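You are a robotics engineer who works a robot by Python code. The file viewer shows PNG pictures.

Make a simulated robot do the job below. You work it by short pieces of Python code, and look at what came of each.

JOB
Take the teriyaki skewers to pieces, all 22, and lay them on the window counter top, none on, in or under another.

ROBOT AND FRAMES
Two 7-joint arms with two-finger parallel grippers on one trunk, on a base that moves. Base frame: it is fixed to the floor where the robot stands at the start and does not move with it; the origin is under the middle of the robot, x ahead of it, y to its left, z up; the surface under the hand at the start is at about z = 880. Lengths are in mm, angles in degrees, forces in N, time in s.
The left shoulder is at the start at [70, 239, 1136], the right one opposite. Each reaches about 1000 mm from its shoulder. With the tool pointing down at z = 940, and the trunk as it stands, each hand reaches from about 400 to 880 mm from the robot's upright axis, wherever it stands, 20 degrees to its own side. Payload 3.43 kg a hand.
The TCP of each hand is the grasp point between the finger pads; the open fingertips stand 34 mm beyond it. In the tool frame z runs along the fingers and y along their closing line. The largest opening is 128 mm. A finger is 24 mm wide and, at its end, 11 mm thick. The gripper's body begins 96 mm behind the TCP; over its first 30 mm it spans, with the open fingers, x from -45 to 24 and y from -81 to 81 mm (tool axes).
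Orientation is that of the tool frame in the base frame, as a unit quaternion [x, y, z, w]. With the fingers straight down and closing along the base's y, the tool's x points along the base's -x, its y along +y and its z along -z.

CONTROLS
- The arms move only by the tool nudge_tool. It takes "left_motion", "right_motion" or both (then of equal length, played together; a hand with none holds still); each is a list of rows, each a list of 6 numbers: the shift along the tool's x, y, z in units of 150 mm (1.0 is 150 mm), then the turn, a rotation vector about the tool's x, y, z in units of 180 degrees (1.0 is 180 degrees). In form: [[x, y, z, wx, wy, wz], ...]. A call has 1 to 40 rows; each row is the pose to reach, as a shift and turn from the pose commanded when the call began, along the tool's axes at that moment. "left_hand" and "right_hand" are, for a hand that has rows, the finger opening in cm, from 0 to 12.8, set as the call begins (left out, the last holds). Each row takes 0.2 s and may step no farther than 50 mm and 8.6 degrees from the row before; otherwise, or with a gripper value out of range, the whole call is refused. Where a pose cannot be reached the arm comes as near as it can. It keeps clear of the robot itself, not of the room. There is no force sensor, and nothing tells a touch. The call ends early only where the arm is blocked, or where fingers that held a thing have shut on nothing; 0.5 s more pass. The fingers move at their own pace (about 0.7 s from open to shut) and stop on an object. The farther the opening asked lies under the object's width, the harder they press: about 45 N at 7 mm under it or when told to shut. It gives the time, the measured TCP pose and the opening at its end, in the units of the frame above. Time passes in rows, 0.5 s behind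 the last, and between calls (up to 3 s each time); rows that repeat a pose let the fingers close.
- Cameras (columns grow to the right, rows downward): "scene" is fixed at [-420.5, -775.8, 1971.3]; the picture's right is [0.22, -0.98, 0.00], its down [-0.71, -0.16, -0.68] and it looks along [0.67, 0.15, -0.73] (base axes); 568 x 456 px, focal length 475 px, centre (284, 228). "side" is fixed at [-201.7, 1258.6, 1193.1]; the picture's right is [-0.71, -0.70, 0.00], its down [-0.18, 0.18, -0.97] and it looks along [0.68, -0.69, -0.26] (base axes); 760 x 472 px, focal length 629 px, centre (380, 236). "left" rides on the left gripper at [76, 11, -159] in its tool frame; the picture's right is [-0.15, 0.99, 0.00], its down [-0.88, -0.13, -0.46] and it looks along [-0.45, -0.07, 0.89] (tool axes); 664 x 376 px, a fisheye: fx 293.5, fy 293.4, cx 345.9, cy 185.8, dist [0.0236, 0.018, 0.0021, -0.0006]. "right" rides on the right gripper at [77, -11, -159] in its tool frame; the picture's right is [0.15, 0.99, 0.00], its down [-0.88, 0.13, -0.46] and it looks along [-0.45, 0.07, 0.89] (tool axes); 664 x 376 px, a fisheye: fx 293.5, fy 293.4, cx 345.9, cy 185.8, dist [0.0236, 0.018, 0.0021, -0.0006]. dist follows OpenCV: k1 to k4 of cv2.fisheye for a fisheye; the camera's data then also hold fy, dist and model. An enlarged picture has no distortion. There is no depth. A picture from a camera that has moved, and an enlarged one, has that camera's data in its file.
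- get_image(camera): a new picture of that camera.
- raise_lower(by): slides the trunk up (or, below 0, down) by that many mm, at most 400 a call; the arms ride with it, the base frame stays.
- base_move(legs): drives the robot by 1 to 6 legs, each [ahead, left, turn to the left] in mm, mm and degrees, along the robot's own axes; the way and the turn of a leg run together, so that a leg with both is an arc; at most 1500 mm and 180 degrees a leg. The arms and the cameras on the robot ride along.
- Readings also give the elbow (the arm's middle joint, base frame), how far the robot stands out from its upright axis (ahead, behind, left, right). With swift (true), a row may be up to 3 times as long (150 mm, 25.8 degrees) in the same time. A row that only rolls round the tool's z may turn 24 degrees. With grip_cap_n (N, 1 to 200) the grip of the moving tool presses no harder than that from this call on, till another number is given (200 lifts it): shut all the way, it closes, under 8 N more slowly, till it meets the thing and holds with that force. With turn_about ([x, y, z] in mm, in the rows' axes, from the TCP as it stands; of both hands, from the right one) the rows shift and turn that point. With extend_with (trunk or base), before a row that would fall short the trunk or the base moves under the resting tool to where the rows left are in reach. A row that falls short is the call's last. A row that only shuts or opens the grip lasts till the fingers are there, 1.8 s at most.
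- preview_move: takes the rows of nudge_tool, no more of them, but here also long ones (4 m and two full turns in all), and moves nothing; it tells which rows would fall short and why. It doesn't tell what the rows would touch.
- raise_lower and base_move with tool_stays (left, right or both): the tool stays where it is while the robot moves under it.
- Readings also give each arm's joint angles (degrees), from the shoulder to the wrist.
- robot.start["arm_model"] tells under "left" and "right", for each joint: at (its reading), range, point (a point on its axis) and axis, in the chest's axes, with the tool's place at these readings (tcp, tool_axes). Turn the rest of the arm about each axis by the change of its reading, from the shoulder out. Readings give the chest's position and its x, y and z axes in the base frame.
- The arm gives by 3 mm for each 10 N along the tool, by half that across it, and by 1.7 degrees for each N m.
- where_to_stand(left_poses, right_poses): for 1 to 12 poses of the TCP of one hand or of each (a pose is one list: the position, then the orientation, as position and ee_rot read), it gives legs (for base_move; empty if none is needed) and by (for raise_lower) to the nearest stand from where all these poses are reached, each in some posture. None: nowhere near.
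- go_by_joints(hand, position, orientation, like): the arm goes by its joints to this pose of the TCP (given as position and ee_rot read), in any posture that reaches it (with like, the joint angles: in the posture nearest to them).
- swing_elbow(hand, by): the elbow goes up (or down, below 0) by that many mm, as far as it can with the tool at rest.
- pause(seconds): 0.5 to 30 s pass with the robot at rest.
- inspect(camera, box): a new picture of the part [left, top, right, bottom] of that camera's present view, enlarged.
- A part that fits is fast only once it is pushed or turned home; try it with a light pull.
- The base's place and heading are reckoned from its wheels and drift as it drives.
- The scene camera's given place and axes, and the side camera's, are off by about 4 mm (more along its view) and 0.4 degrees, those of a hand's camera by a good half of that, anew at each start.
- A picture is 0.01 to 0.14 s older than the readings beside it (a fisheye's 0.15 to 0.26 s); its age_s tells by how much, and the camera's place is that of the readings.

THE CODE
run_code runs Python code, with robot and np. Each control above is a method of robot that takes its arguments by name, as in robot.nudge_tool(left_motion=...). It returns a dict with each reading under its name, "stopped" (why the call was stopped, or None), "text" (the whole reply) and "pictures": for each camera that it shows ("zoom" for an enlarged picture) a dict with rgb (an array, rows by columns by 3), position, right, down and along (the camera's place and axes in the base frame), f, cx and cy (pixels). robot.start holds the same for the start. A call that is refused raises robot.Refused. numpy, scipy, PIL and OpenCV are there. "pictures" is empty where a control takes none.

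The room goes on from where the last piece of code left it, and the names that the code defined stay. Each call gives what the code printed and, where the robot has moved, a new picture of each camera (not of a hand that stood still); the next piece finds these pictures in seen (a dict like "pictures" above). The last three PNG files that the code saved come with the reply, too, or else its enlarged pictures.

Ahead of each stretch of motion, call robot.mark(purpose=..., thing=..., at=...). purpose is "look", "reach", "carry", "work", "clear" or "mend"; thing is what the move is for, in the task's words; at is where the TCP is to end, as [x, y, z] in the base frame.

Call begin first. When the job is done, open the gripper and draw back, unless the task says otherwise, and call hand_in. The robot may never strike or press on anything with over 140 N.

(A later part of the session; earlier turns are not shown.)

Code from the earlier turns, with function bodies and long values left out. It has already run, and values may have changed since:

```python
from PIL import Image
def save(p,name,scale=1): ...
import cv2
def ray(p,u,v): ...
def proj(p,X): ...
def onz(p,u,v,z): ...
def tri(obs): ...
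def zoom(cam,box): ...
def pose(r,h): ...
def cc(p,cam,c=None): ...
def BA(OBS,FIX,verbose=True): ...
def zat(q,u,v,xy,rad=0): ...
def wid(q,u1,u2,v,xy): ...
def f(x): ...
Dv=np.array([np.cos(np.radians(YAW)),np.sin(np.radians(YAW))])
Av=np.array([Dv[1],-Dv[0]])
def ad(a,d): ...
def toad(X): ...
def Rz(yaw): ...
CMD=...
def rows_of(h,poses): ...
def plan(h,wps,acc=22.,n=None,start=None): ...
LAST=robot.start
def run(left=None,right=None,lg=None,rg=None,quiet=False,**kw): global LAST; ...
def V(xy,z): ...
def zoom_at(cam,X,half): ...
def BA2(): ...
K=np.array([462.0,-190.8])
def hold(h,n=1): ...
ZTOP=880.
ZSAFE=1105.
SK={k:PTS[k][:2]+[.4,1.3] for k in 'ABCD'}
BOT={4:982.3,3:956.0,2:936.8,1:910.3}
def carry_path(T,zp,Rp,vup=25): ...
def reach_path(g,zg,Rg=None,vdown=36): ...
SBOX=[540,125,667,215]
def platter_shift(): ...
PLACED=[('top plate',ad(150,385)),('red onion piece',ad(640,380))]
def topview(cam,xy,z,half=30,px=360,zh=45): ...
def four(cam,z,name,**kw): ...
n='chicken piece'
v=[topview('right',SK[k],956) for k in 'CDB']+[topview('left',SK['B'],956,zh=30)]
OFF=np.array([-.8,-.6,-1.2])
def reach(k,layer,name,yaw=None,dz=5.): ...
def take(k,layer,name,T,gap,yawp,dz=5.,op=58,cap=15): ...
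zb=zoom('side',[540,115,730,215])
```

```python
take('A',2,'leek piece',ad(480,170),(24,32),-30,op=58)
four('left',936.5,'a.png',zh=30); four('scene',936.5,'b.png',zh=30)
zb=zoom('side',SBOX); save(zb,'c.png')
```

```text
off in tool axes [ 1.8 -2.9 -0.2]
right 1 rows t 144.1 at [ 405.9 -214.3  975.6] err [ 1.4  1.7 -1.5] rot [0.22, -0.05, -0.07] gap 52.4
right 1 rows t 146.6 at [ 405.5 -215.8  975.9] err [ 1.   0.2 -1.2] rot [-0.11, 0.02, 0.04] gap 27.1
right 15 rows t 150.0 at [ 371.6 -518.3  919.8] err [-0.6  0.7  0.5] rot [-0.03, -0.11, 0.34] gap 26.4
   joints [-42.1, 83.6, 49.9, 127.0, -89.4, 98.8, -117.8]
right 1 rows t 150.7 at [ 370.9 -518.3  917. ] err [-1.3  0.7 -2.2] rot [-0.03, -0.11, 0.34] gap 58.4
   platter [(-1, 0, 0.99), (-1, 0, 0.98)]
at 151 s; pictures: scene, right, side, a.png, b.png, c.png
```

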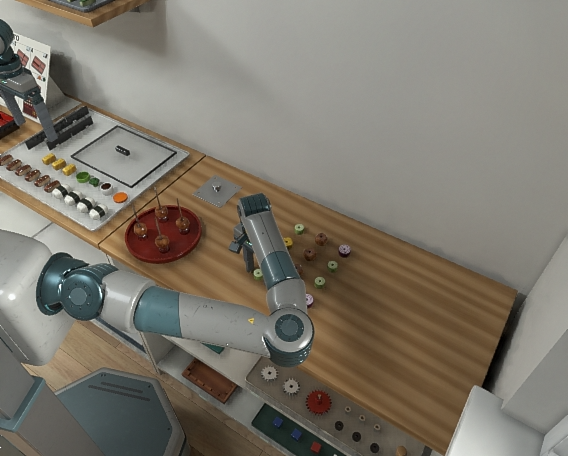

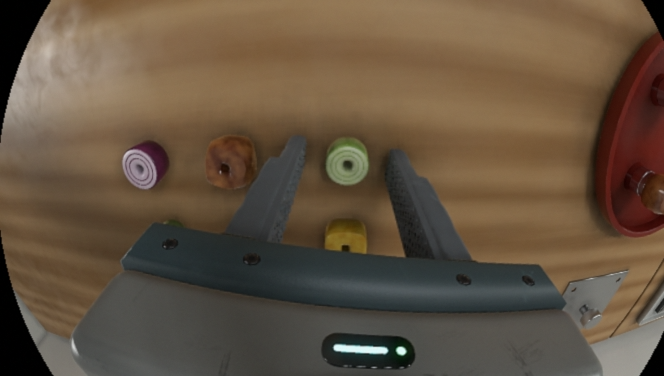

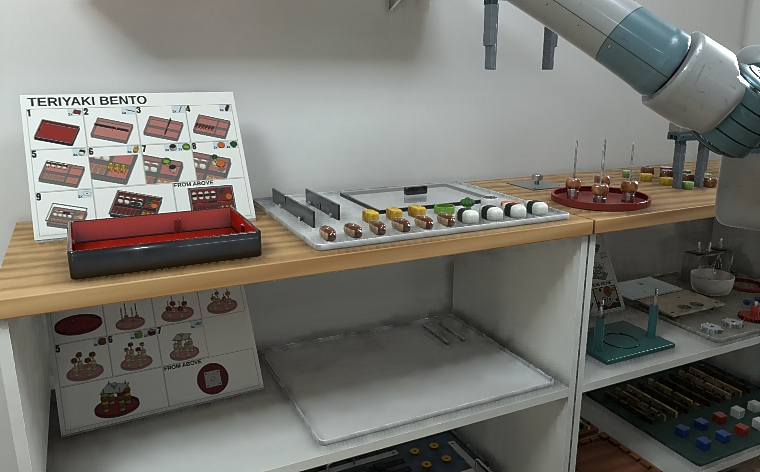

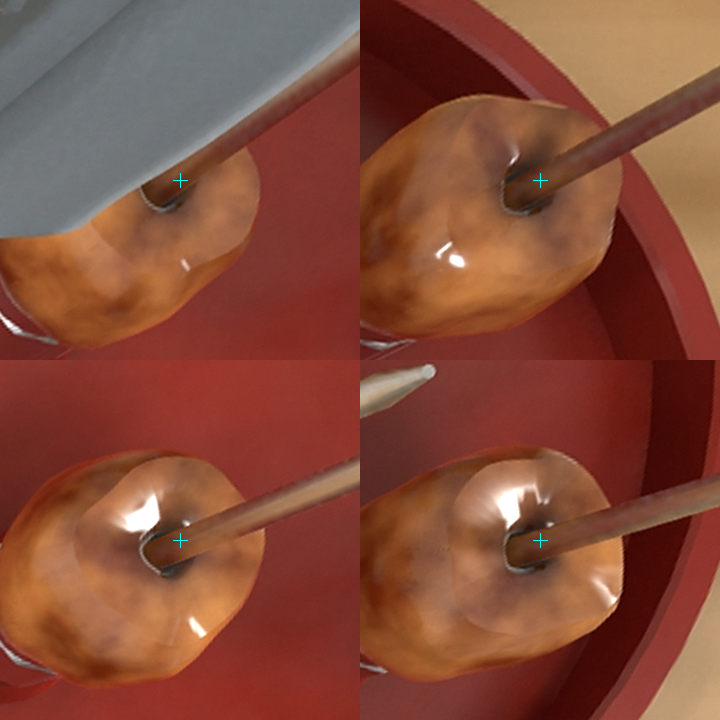

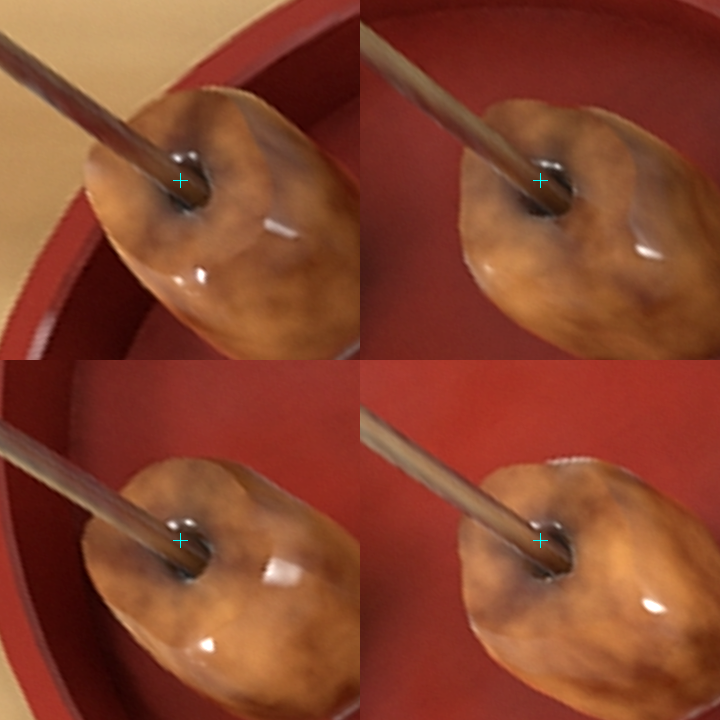

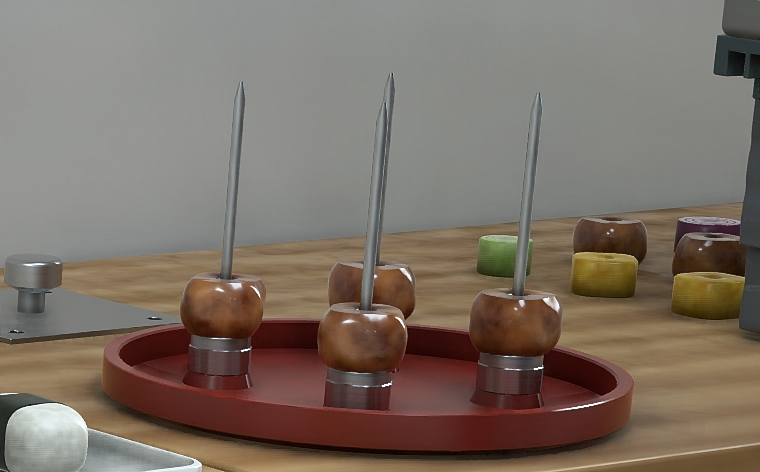

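```python
n='chicken piece'
OFF=np.array([-.7,-.2,-1.1])
reach('C',1,n,yaw=16); take('C',1,n,ad(400,380),(29,41),-20,op=58)
reach('D',1,n,yaw=-28); take('D',1,n,ad(400,310),(29,41),-28,op=58)
reach('B',1,n,yaw=-62); take('B',1,n,ad(400,240),(29,41),-45,op=58)
OFF=np.array([.3,.2,-1.1])
reach('A',1,n,yaw=-17)
za=zoom_at('right',V(SK['B'],905),35); save(za,'a.png')
zb=zoom('side',[560,178,620,213]); save(zb,'c.png')
zl2=zoom_at('left',V(K,905),60); save(zl2,'b.png')
```

```text
right 18 rows t 154.9 at [ 520.8 -162.6  949.9] err [-0.3  1.6 -0.5] rot [0.11, 0.02, -0.02] gap 58.4
   off in tool axes [ 0.9 -1.6  0.6]
right 1 rows t 156.7 at [ 522.  -164.4  951. ] err [ 0.9 -0.2  0.6] rot [-0.15, 0.21, -0.02] gap 36.8
right 18 rows t 160.8 at [ 596.1 -519.5  920.6] err [-0.8  0.1  0.1] rot [0.02, 0.11, 0.08] gap 36.8
   joints [-54.0, 121.0, 38.5, 89.3, -71.1, 71.5, -140.9]
right 1 rows t 162.0 at [ 595.3 -518.9  919.7] err [-1.6  0.7 -0.8] rot [0.04, 0.23, 0.08] gap 57.6
   platter [(-1, 0, 0.99), (0, 0, 0.99)]
right 15 rows t 166.2 at [ 490.4 -249.1  951.1] err [ 0.7 -1.3  0.7] rot [0.11, -0.03, 0.23] gap 57.6
   off in tool axes [1.7 0.3 1.8]
right 1 rows t 168.4 at [ 490.1 -249.5  950.7] err [ 0.4 -1.7  0.3] rot [0.11, -0.03, 0.23] gap 36.1
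right 16 rows t 172.5 at [ 531.6 -496.8  919.4] err [ 0.  -2.3 -1.5] rot [0.11, -0.03, 0.23] gap 36.1
   joints [-45.0, 115.0, 32.8, 104.6, -76.2, 71.5, -123.8]
right 1 rows t 173.1 at [ 530.6 -496.7  918.4] err [-1.  -2.2 -2.5] rot [0.22, -0.06, 0.23] gap 57.8
   platter [(-1, 0, 0.99), (0, 0, 0.98)]
right 17 rows t 177.5 at [ 439.3 -133.1  949.4] err [ 0.6 -1.  -1. ] rot [-0.1, 0.06, 0.25] gap 57.8
   off in tool axes [ 1.3 -0.8  0.1]
right 1 rows t 179.5 at [ 438.6 -134.5  950.1] err [-0.1 -2.4 -0.3] rot [-0.1, 0.06, 0.25] gap 36.4
right 17 rows t 183.3 at [ 468.6 -468.9  918.7] err [ 2.4  0.5 -1. ] rot [0.0, 0.0, -0.03] gap 36.3
   joints [-48.2, 104.5, 44.4, 118.2, -83.9, 81.3, -96.7]
right 1 rows t 184.5 at [ 466.8 -467.5  919.1] err [ 0.6  1.9 -0.6] rot [0.11, -0.04, -0.03] gap 58.1
   platter [(-1, 0, 0.99), (-1, 0, 0.97)]
right 15 rows t 188.6 at [ 405.4 -215.6  952.5] err [-0.  -0.1  2.1] rot [-0.11, 0.02, 0.2] gap 58.1
at 189 s; pictures: scene, right, side, a.png, c.png, b.png
```

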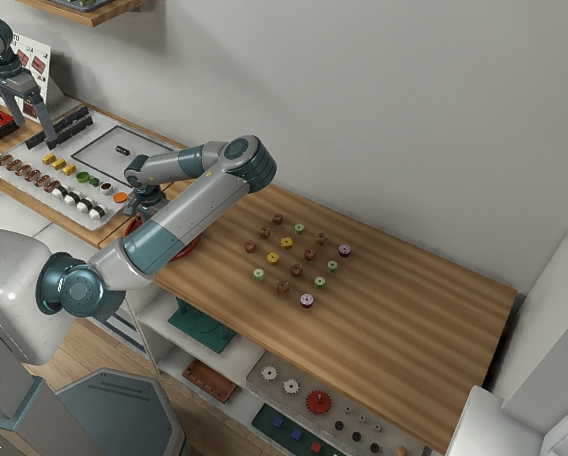

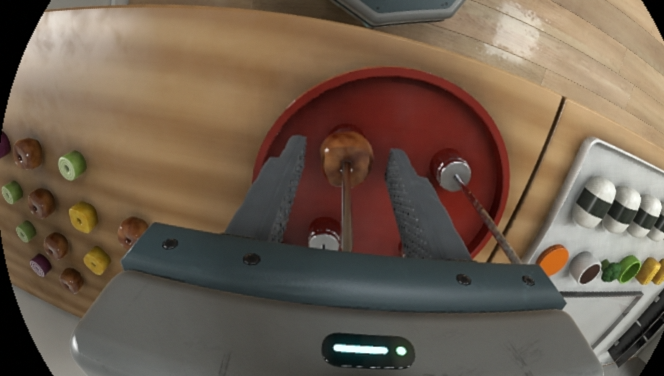

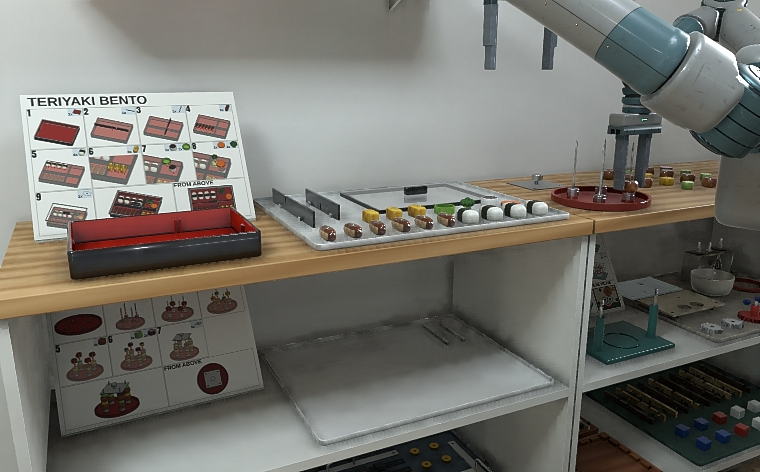

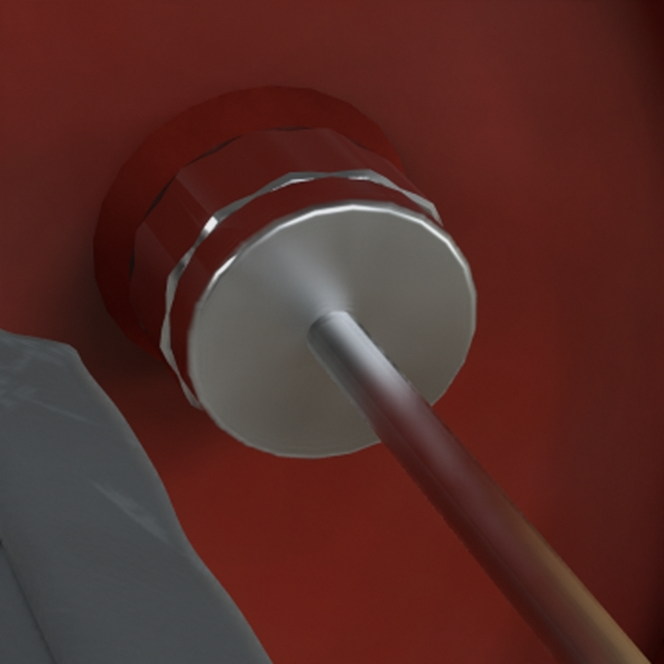

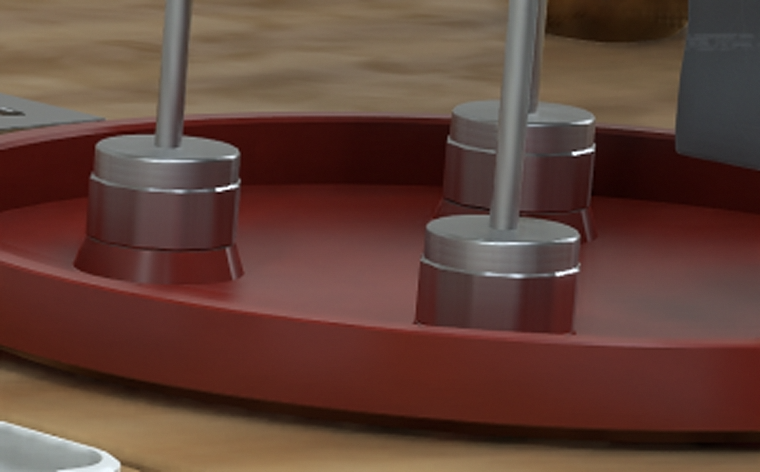

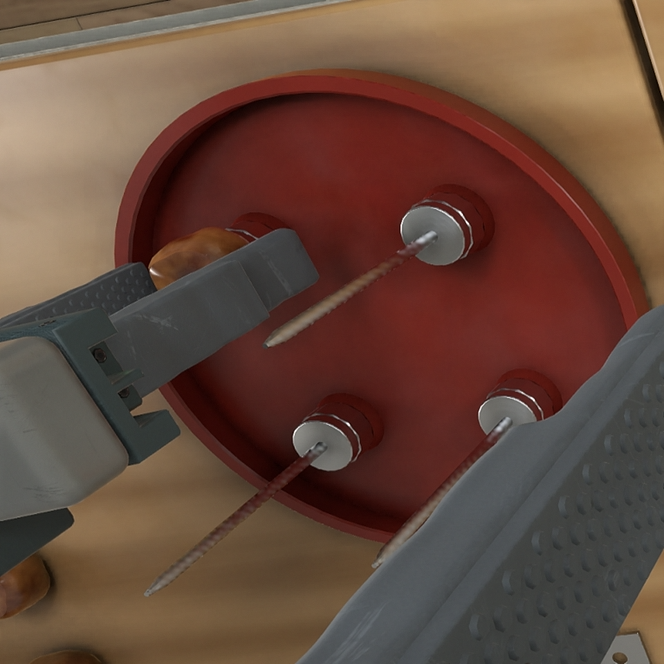

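```python
take('A',1,n,ad(400,170),(29,41),-25,op=54)
z=zoom('side',[64,320,82,331]); save(z,'a.png')
z=zoom('side',[50,290,170,345]); Image.fromarray(np.clip(z['rgb']*2.2,0,255).astype(np.uint8)).save('b.png')
z=zoom('side',[64,313,94,332]); Image.fromarray(np.clip(z['rgb']*3.,0,255).astype(np.uint8)).save('a.png')
z=zoom('side',[260,300,560,450]); save(z,'c.png')
```

```text
off in tool axes [-0.2  0.3  3.2]
right 1 rows t 191.1 at [ 404.6 -215.9  952.3] err [-0.8 -0.4  1.9] rot [0.0, 0.0, 0.09] gap 35.1
right 15 rows t 194.6 at [ 400.4 -445.2  922.4] err [-0.5 -0.8  0. ] rot [0.25, 0.06, -0.07] gap 34.6
   joints [-41.9, 97.3, 42.7, 130.7, -85.6, 86.7, -109.5]
right 1 rows t 195.8 at [ 400.3 -443.6  923.1] err [-0.6  0.8  0.7] rot [0.27, 0.17, -0.07] gap 53.5
   platter [(-1, 0, 0.99), (-1, 0, 0.93)]
at 196 s; pictures: scene, right, side, b.png, a.png, c.png
```

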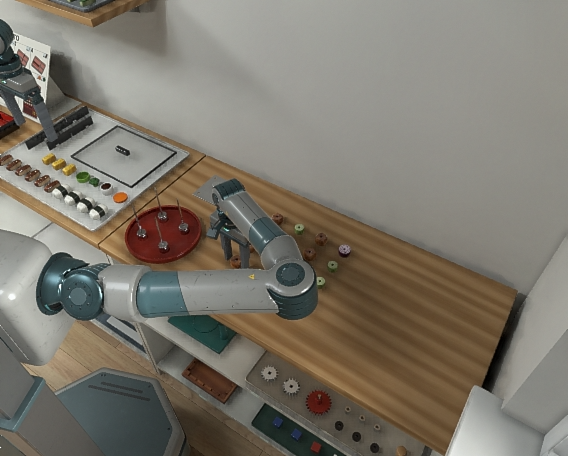

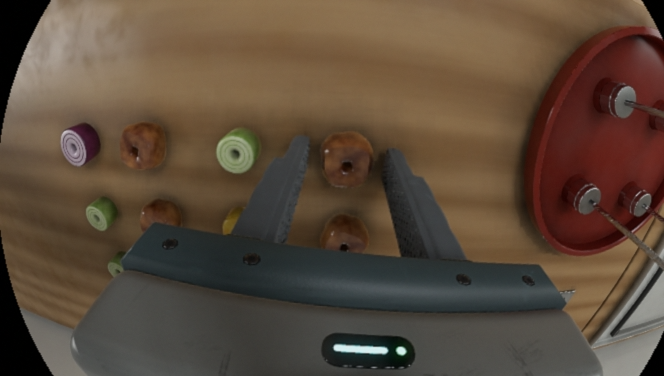

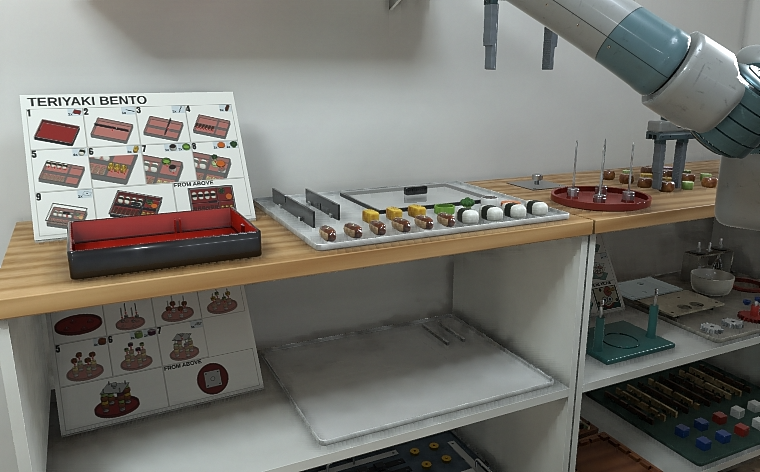

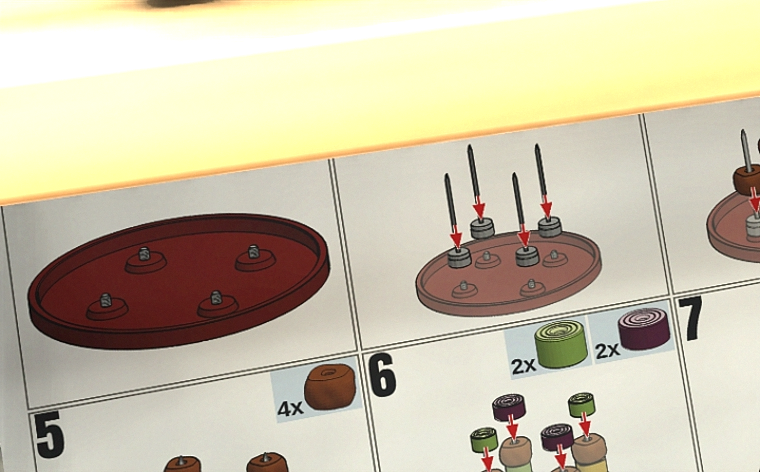

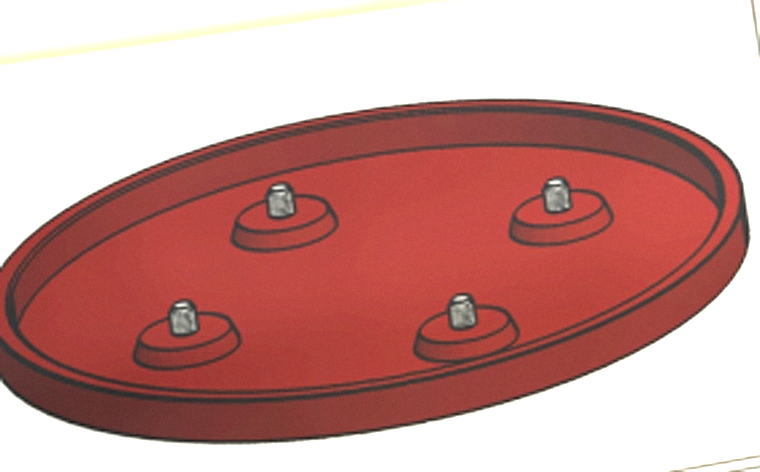

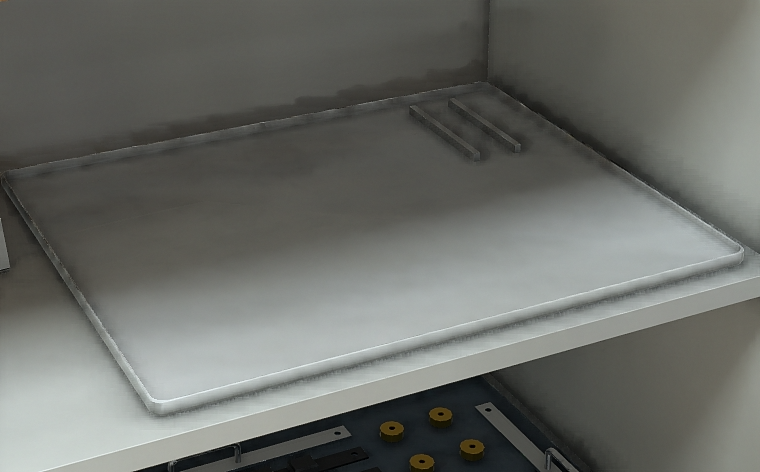

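```python
def dense(P0,wps):
    P=[np.array(P0,float)]+[np.array(w[0],float) for w in wps]
    L=[np.linalg.norm(P[i+1]-P[i]) for i in range(len(wps))]
    rad=[0]+[min(wps[i][1],L[i]*(1 if i==0 or wps[i-1][1]==0 else .5),L[i+1]*(1 if i==len(wps)-2 or wps[i+1][1]==0 else .5)) for i in range(len(wps)-1)]+[0]
    pts=[P[0]];vm=[wps[0][2]]
    for i in range(len(wps)):
        u=(P[i+1]-P[i])/L[i]; a=P[i]+u*rad[i]; b=P[i+1]-u*rad[i+1]
        for t in np.linspace(0,1,int(max(np.linalg.norm(b-a),8))+1)[1:]: pts.append(a+(b-a)*t); vm.append(wps[i][2])
        if rad[i+1]>0:
            c=P[i+1]+(P[i+2]-P[i+1])/L[i+1]*rad[i+1]
            for t in np.linspace(0,1,60)[1:]: pts.append((1-t)**2*b+2*t*(1-t)*P[i+1]+t*t*c); vm.append(wps[i][2]*(1-t)+wps[i+1][2]*t)
    return np.array(pts),np.array(vm,float)
def plan_yaw(wps,y0,y1,s0,s1,acc=22.):
    """path of the right hand; the yaw runs from y0 to y1 between s0 mm after the start and s1 mm before the end"""
    pts,v=dense(CMD['right'][0],wps); dl=np.linalg.norm(np.diff(pts,axis=0),axis=1); s=np.r_[0,np.cumsum(dl)]
    yaw=y0+(y1-y0)*np.clip((s-s0)/(s[-1]-s1-s0),0,1)
    ds=np.maximum(np.maximum(dl,np.abs(np.diff(yaw))*np.maximum(v[1:],v[:-1])/8.4),1e-6); v[0]=v[-1]=0
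    for i in range(1,len(v)): v[i]=min(v[i],np.sqrt(v[i-1]**2+2*acc*ds[i-1]))
    for i in range(len(v)-2,-1,-1): v[i]=min(v[i],np.sqrt(v[i+1]**2+2*acc*.7*ds[i]))
    T=np.r_[0,np.cumsum(2*ds/np.maximum(v[1:]+v[:-1],1e-3))]; tt=np.linspace(0,T[-1],int(np.ceil(T[-1]))+1)[1:]
    return [(np.array([np.interp(t,T,pts[:,j]) for j in range(3)]),Rz(np.interp(t,T,yaw))) for t in tt]
YW=-25.
T0=CMD['right'][0].copy(); g=SK['C']-np.array([-.5,0])
u=(T0[:2]-g)/np.linalg.norm(T0[:2]-g)
path=plan_yaw([(T0+[0,0,80],42,45),(V(g+u*185,ZSAFE-3),45,48),(V(g,ZSAFE),36,48),(V(g,944),0,30)],YW,-271,45,40)
print(len(path))
print(robot.preview_move(right_motion=rows_of('right',path))['text'])
sub=path[::3]+[(V(g,935),Rz(y)) for y in np.arange(-271,50,40)]
print(len(sub),robot.preview_move(right_motion=rows_of('right',sub))['text'])
```

```text
34
right hand would fall short: row 24, 25, 26, 27, 28, 29, 30, 31, 32, 33, 34 (row 24: joint 1, 7 at its end (1 is at the shoulder); short by 4.0 mm and 86.0 degrees; another posture of the arm reaches the last pose; with extend_with the robot looks for a place from which the rows are in reach)
21 right hand would fall short: row 9, 10, 11, 12, 13, 14, 15 (row 9: joint 1, 7 at its end (1 is at the shoulder); short by 10.0 mm and 78.0 degrees; another posture of the arm reaches the last pose; with extend_with the robot looks for a place from which the rows are in reach)
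at 196 s; pictures: scene, side
```

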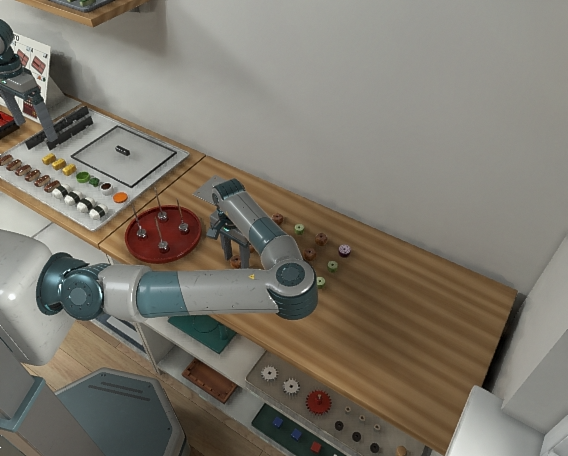

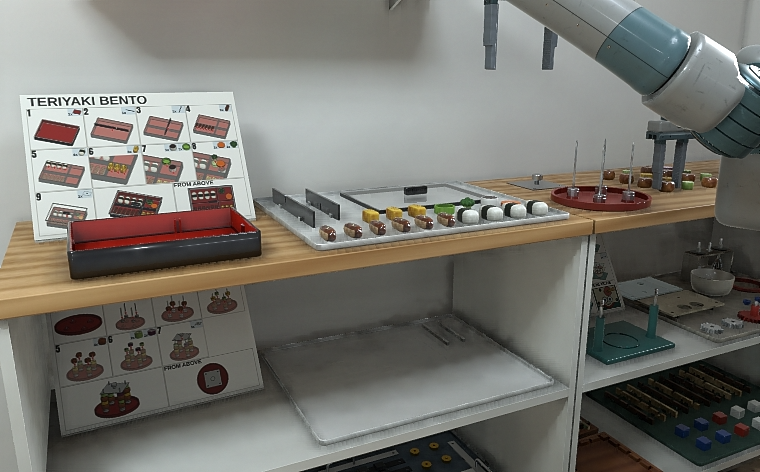

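```python
def rows_of(h,poses):
    P0,R0=CMD[h]; out=[]; prev=np.zeros(3)
    for P,R in poses:
        rv=(R0.inv()*R).as_rotvec(); nrm=np.linalg.norm(rv)
        if nrm>1e-6:
            rv=min((rv*(1+2*np.pi*k/nrm) for k in (-1,0,1)),key=lambda c:np.linalg.norm(c-prev))
        prev=rv; out.append(list(map(float,np.r_[R0.inv().apply(np.array(P)-P0)/150,rv/np.pi])))
    return out
print(robot.preview_move(right_motion=rows_of('right',path))['text'])
print(len(sub),robot.preview_move(right_motion=rows_of('right',sub))['text'])
```

```text
every row is in reach
21 every row is in reach
at 196 s; pictures: scene, side
```

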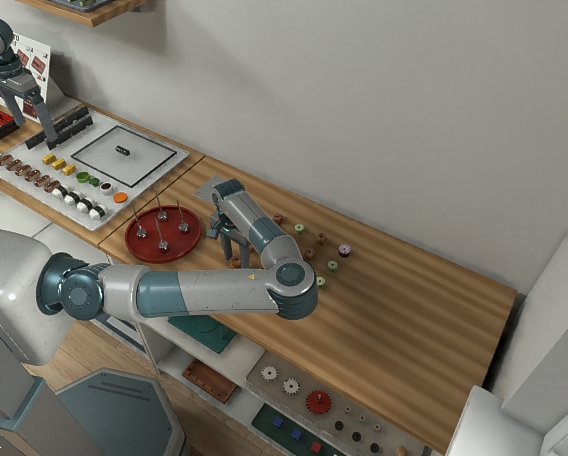

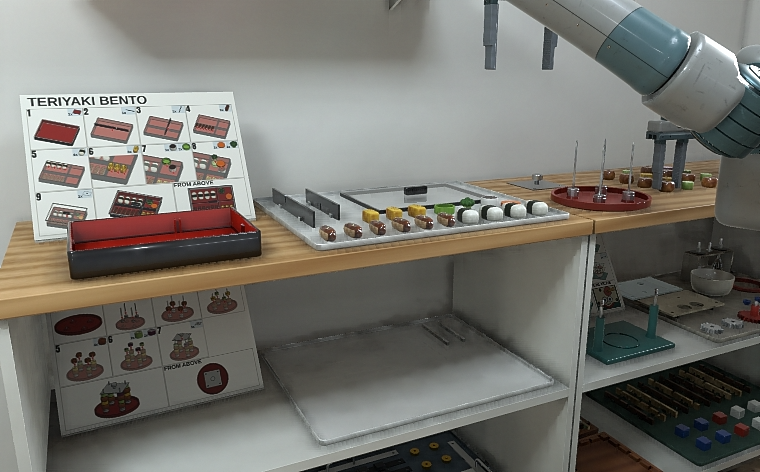

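```python
robot.mark(purpose='reach',thing='skewer',at=V(SK['C'],936).tolist())
r=run(right=path,rg=48); YW=-271.
print(r['text'])
im=topview('right',SK['C'],910.3,half=40,px=640,zh=60)
Pm=pose(r,'right')[0]; o=Pm[:2]-SK['C']; cv2.drawMarker(im,(int(320+8*o@Av),int(320-8*o@Dv)),(255,255,0),cv2.MARKER_TILTED_CROSS,14,1)
Image.fromarray(im).save('a.png')
zb=zoom('side',SBOX); save(zb,'b.png')
zb=zoom('side',[550,125,610,160]); save(zb,'c.png')
```

```text
right 34 rows t 203.5 at [ 519.5 -163.8  944.8] err [-1.4  0.6  0.8] rot [0.0, -0.0, 0.03] gap 47.8
clock: 203.5
left_position: [500.4, 142.0, 1226.7]
left_ee_rot: [0.179, 0.984, 0.001, 0.002]
left_finger_gap: 127.8
left_joint angles: [127.5, 32.3, -89.6, 100.1, -54.7, 103.7, -128.5]
left_elbow: [369.5, 440.0, 1367.5]
right_position: [519.5, -163.8, 944.8]
right_ee_rot: [-0.701, 0.713, 0.0, 0.0]
right_finger_gap: 47.8
right_joint angles: [-58.7, 146.5, 56.4, 118.6, -73.1, 65.6, 164.8]
right_elbow: [397.1, -452.2, 1315.3]
right joints allow a turn about the tool's z of: [0.0, -330.0]
trunk travel left (down, up): [-616.0, 324.0]
robot x, y, heading: [-1.8, 1.1, 0.1]
stands out: [585.0, 299.0, 509.0, 536.0]
chest position: [3.4, -0.4, 1135.8]
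chest axes: [[1.0, 0.0, -0.004], [0.0, 1.0, 0.0001], [0.004, -0.0001, 1.0]]
at 204 s; pictures: scene, right, side, a.png, b.png, c.png
```

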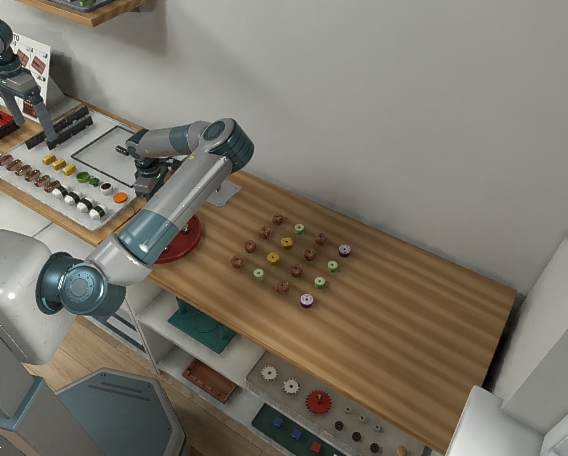

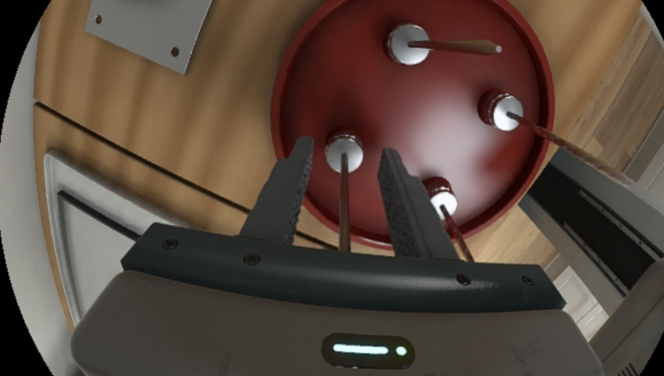

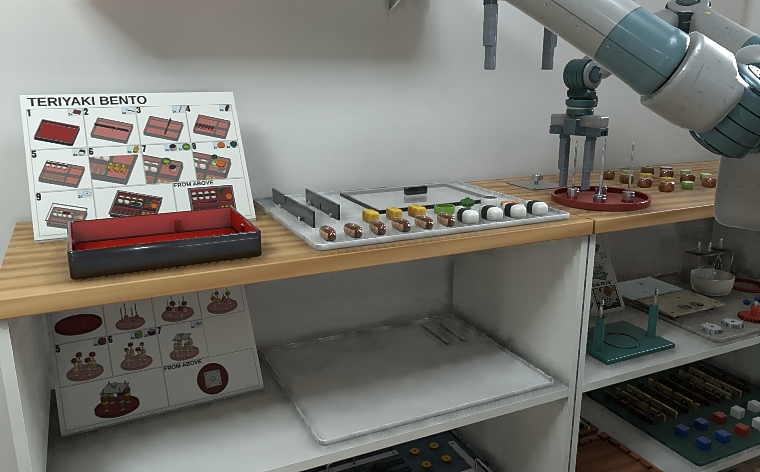

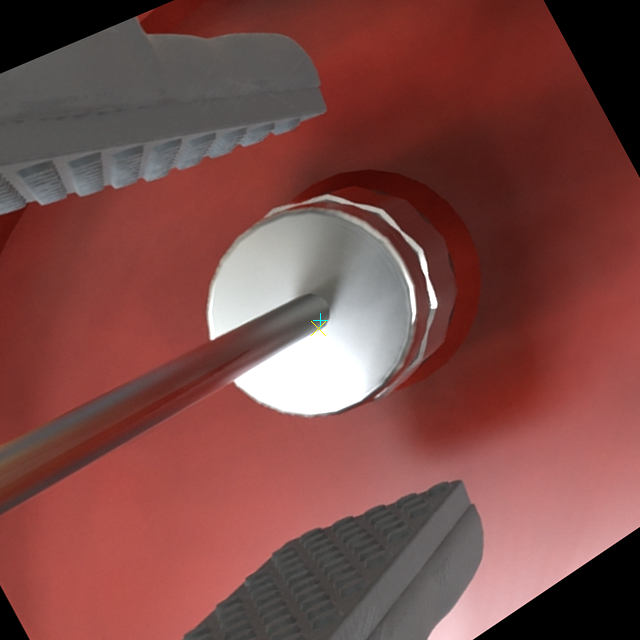

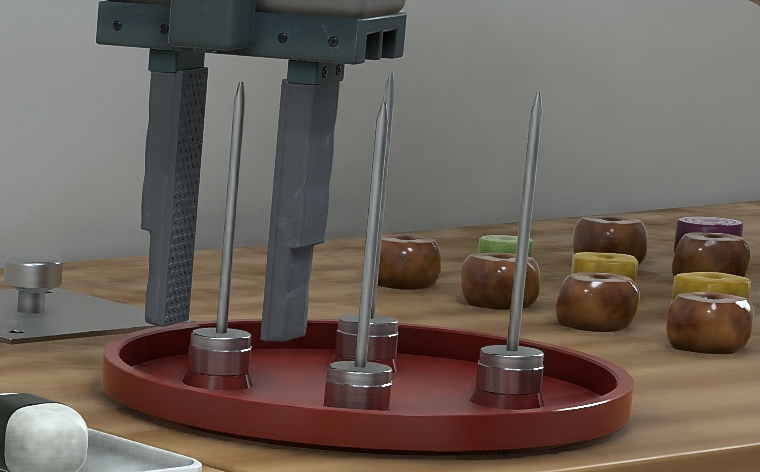

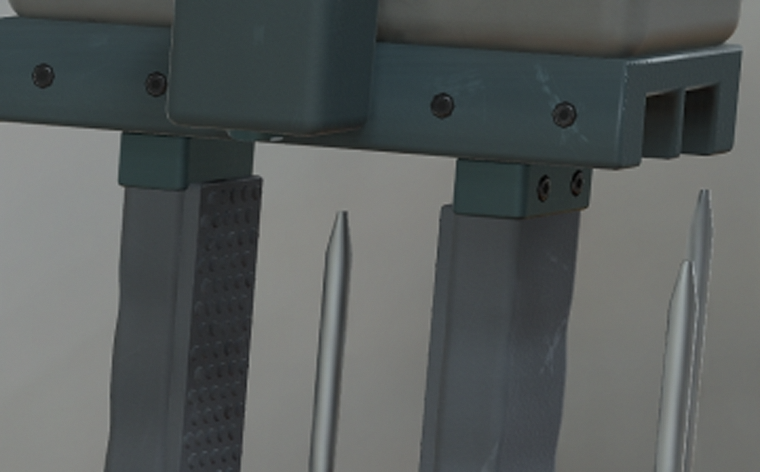

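```python
P1=CMD['right'][0]+V(-.7*Av+1.5*Dv,-9.8)
r=run(right=plan('right',[(P1,CMD['right'][1],0,10)]))
r=run(right=hold('right'),rg=0,grip_cap_n=40)
assert 22<r['right_finger_gap']<31
LB=[130,95,250,215]
s0=zoom('side',SBOX); l0=zoom('left',LB)
robot.mark(purpose='work',thing='skewer',at=P1.tolist())
r=run(right=[(P1,Rz(YW+a)) for a in (5,12,18)]); YW+=18
s1=zoom('side',SBOX); l1=zoom('left',LB)
Image.fromarray(np.vstack([s0['rgb'],s1['rgb']])).save('a.png')
Image.fromarray(np.hstack([l0['rgb'],l1['rgb']])).save('b.png')
print(platter_shift())
```

```text
right 2 rows t 204.7 at [ 520.6 -164.7  932.9] err [-1.9 -0.4 -1.3] rot [0.0, -0.0, 0.03] gap 47.8
right 1 rows t 205.8 at [ 520.6 -165.2  932.9] err [-1.9 -0.9 -1.3] rot [-0.08, 0.24, 0.03] gap 26.7
right 3 rows t 206.9 at [ 520.7 -165.1  933. ] err [-1.8 -0.8 -1.2] rot [-0.18, 0.14, -0.33] gap 26.6
[(-1, 0, 0.97), (0, 0, 0.98)]
at 207 s; pictures: scene, right, side, a.png, b.png
```

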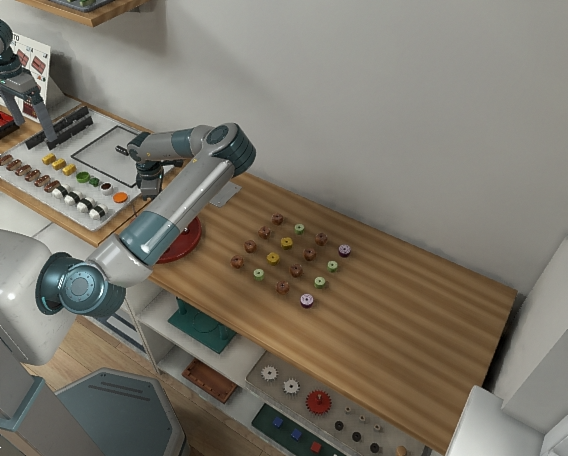

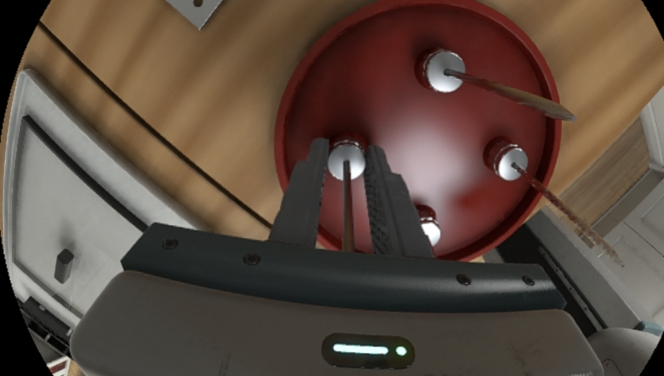

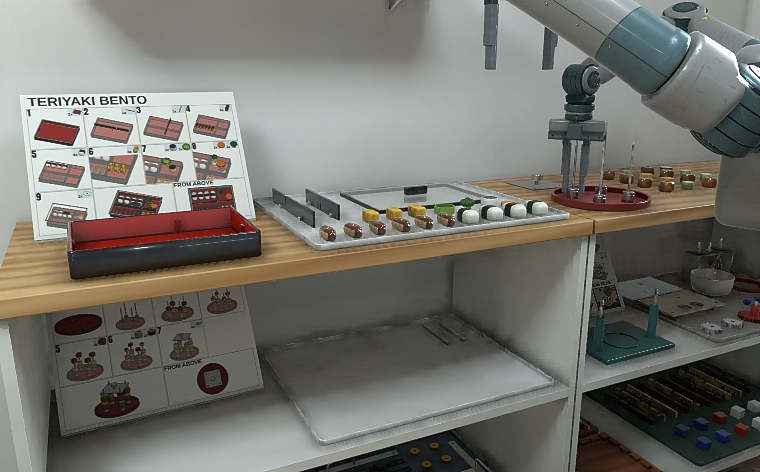

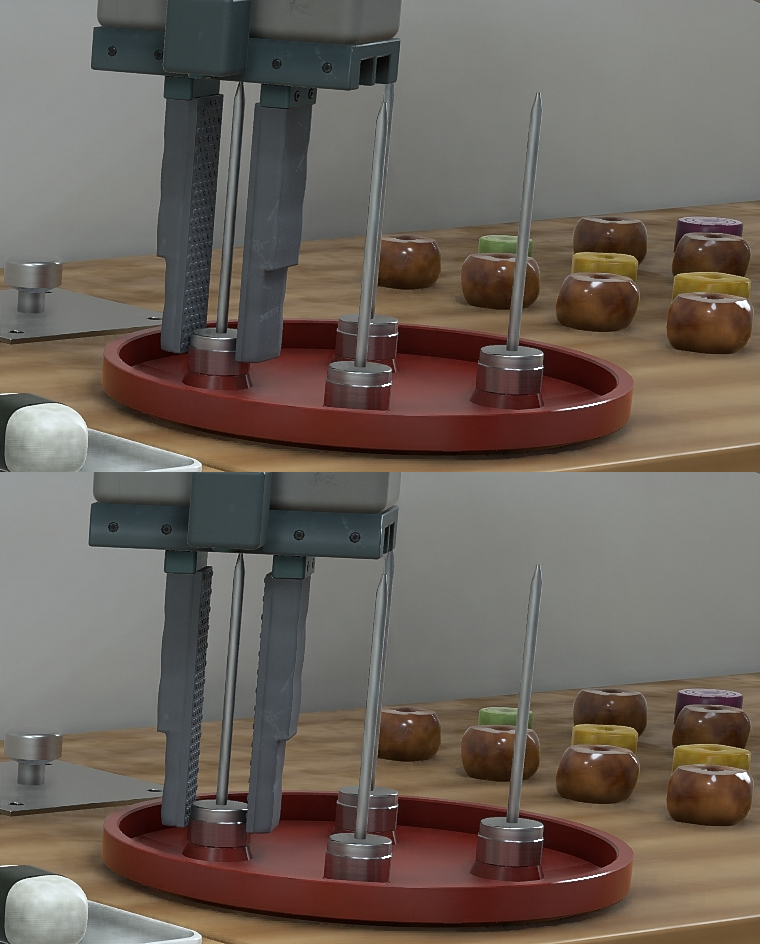

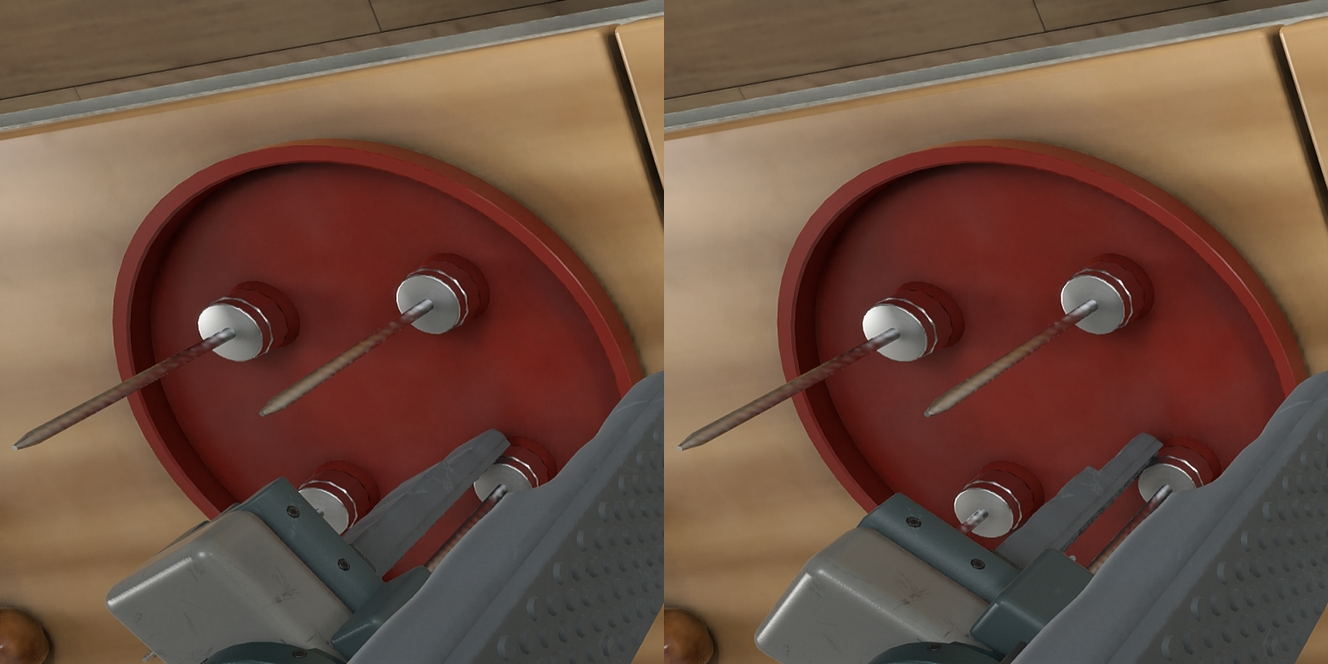

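```python
FB=[560,180,590,200]
f0=zoom('side',FB)
def turn(by,rise,step=20.,**kw):
    global YW
    n=int(np.ceil(abs(by)/step))+1; w=np.r_[.5,np.ones(n-2),.5]; w=np.cumsum(w)/w.sum(); P0=CMD['right'][0].copy()
    r=run(right=[(P0+[0,0,rise*t],Rz(YW+by*t)) for t in w],**kw); YW+=by
    return r
try: r=turn(180,1.5)
except robot.Refused as e:
    print('refused',e); r=turn(180,0)
print(r['right_joint angles'])
f1=zoom('side',FB); s1=zoom('side',SBOX); l1=zoom('left',LB)
Image.fromarray(np.vstack([f0['rgb'],f1['rgb']])).save('a.png')
save(s1,'b.png'); save(l1,'c.png')
print(platter_shift(),f0['f'])
```

```text
right 10 rows t 209.4 at [ 521.  -163.7  933.5] err [-1.5  0.6 -2.2] rot [-0.05, 0.32, -0.17] gap 26.6
[-64.6, 144.5, 62.5, 118.2, -76.8, 70.4, -31.5]
[(-1, 0, 0.97), (-1, 0, 0.98)] 10068.2
at 209 s; pictures: scene, right, side, a.png, b.png, c.png
```

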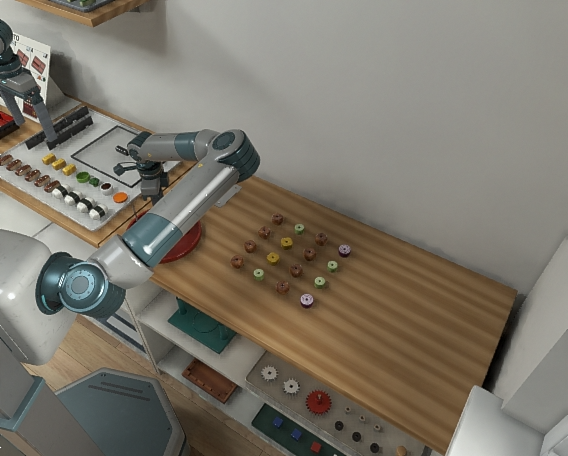

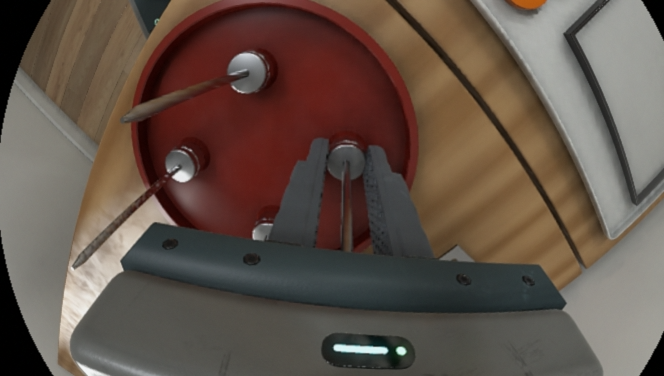

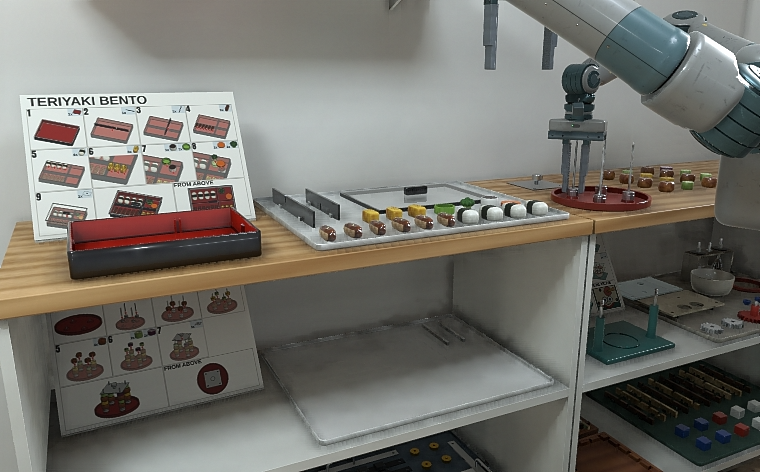

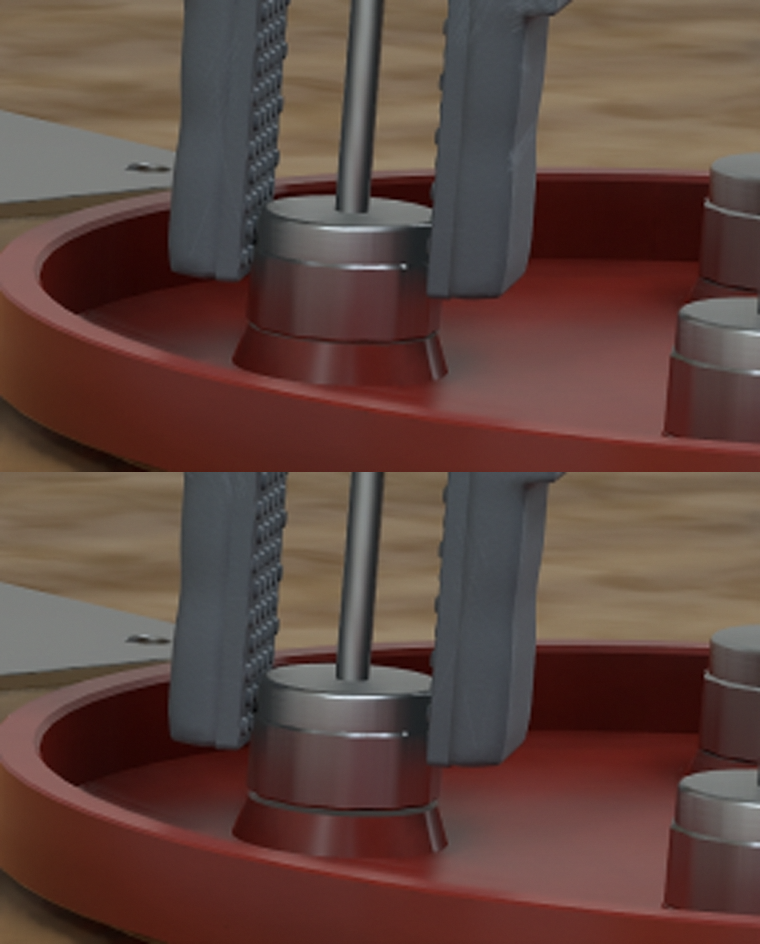

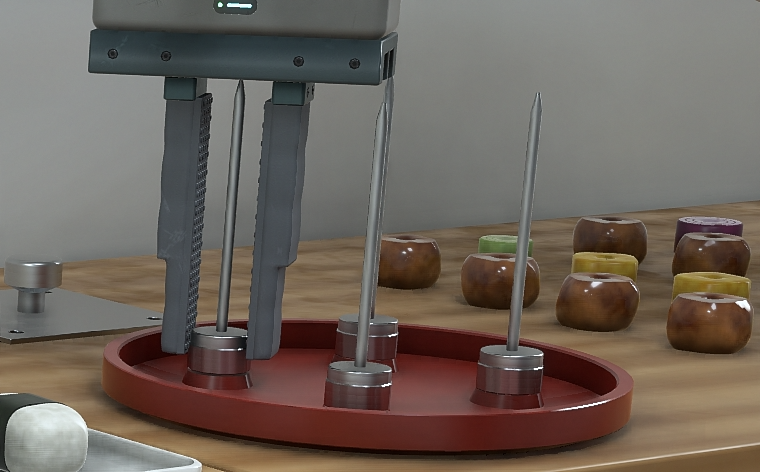

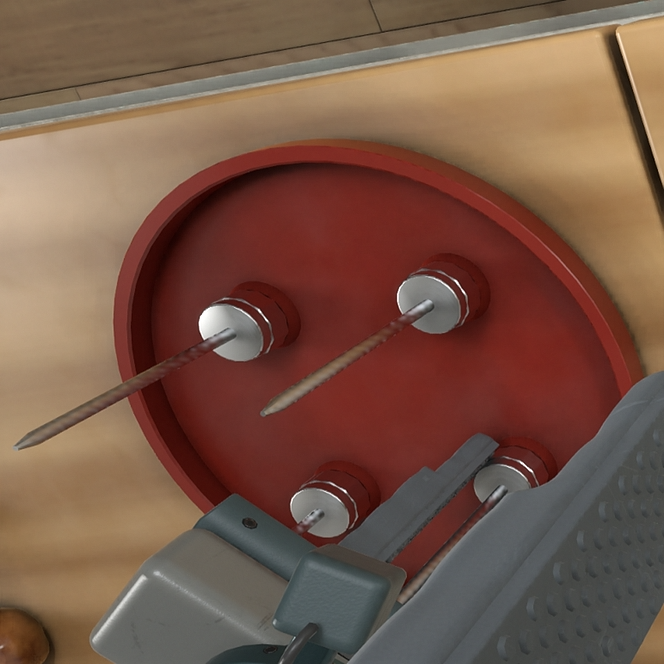

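```python
r=turn(128,.3); print(r['right_joint angles'])
f0=zoom('side',FB)
r=run(right=[(CMD['right'][0]+[0,0,2.0],CMD['right'][1])])
f1=zoom('side',FB); s1=zoom('side',SBOX)
Image.fromarray(np.vstack([f0['rgb'],f1['rgb']])).save('a.png')
save(s1,'b.png')
print(platter_shift())
```

```text
right 8 rows t 211.5 at [ 521.  -163.9  934. ] err [-1.5  0.4 -2. ] rot [-0.31, 0.1, -0.23] gap 26.6
[-64.6, 144.5, 62.6, 118.2, -76.8, 70.5, -159.5]
right 1 rows t 212.0 at [ 521.  -163.8  934. ] err [-1.5  0.5 -4. ] rot [-0.26, 0.25, -0.08] gap 26.6
[(-1, 0, 0.98), (-1, 0, 0.98)]
at 212 s; pictures: scene, right, side, a.png, b.png
```

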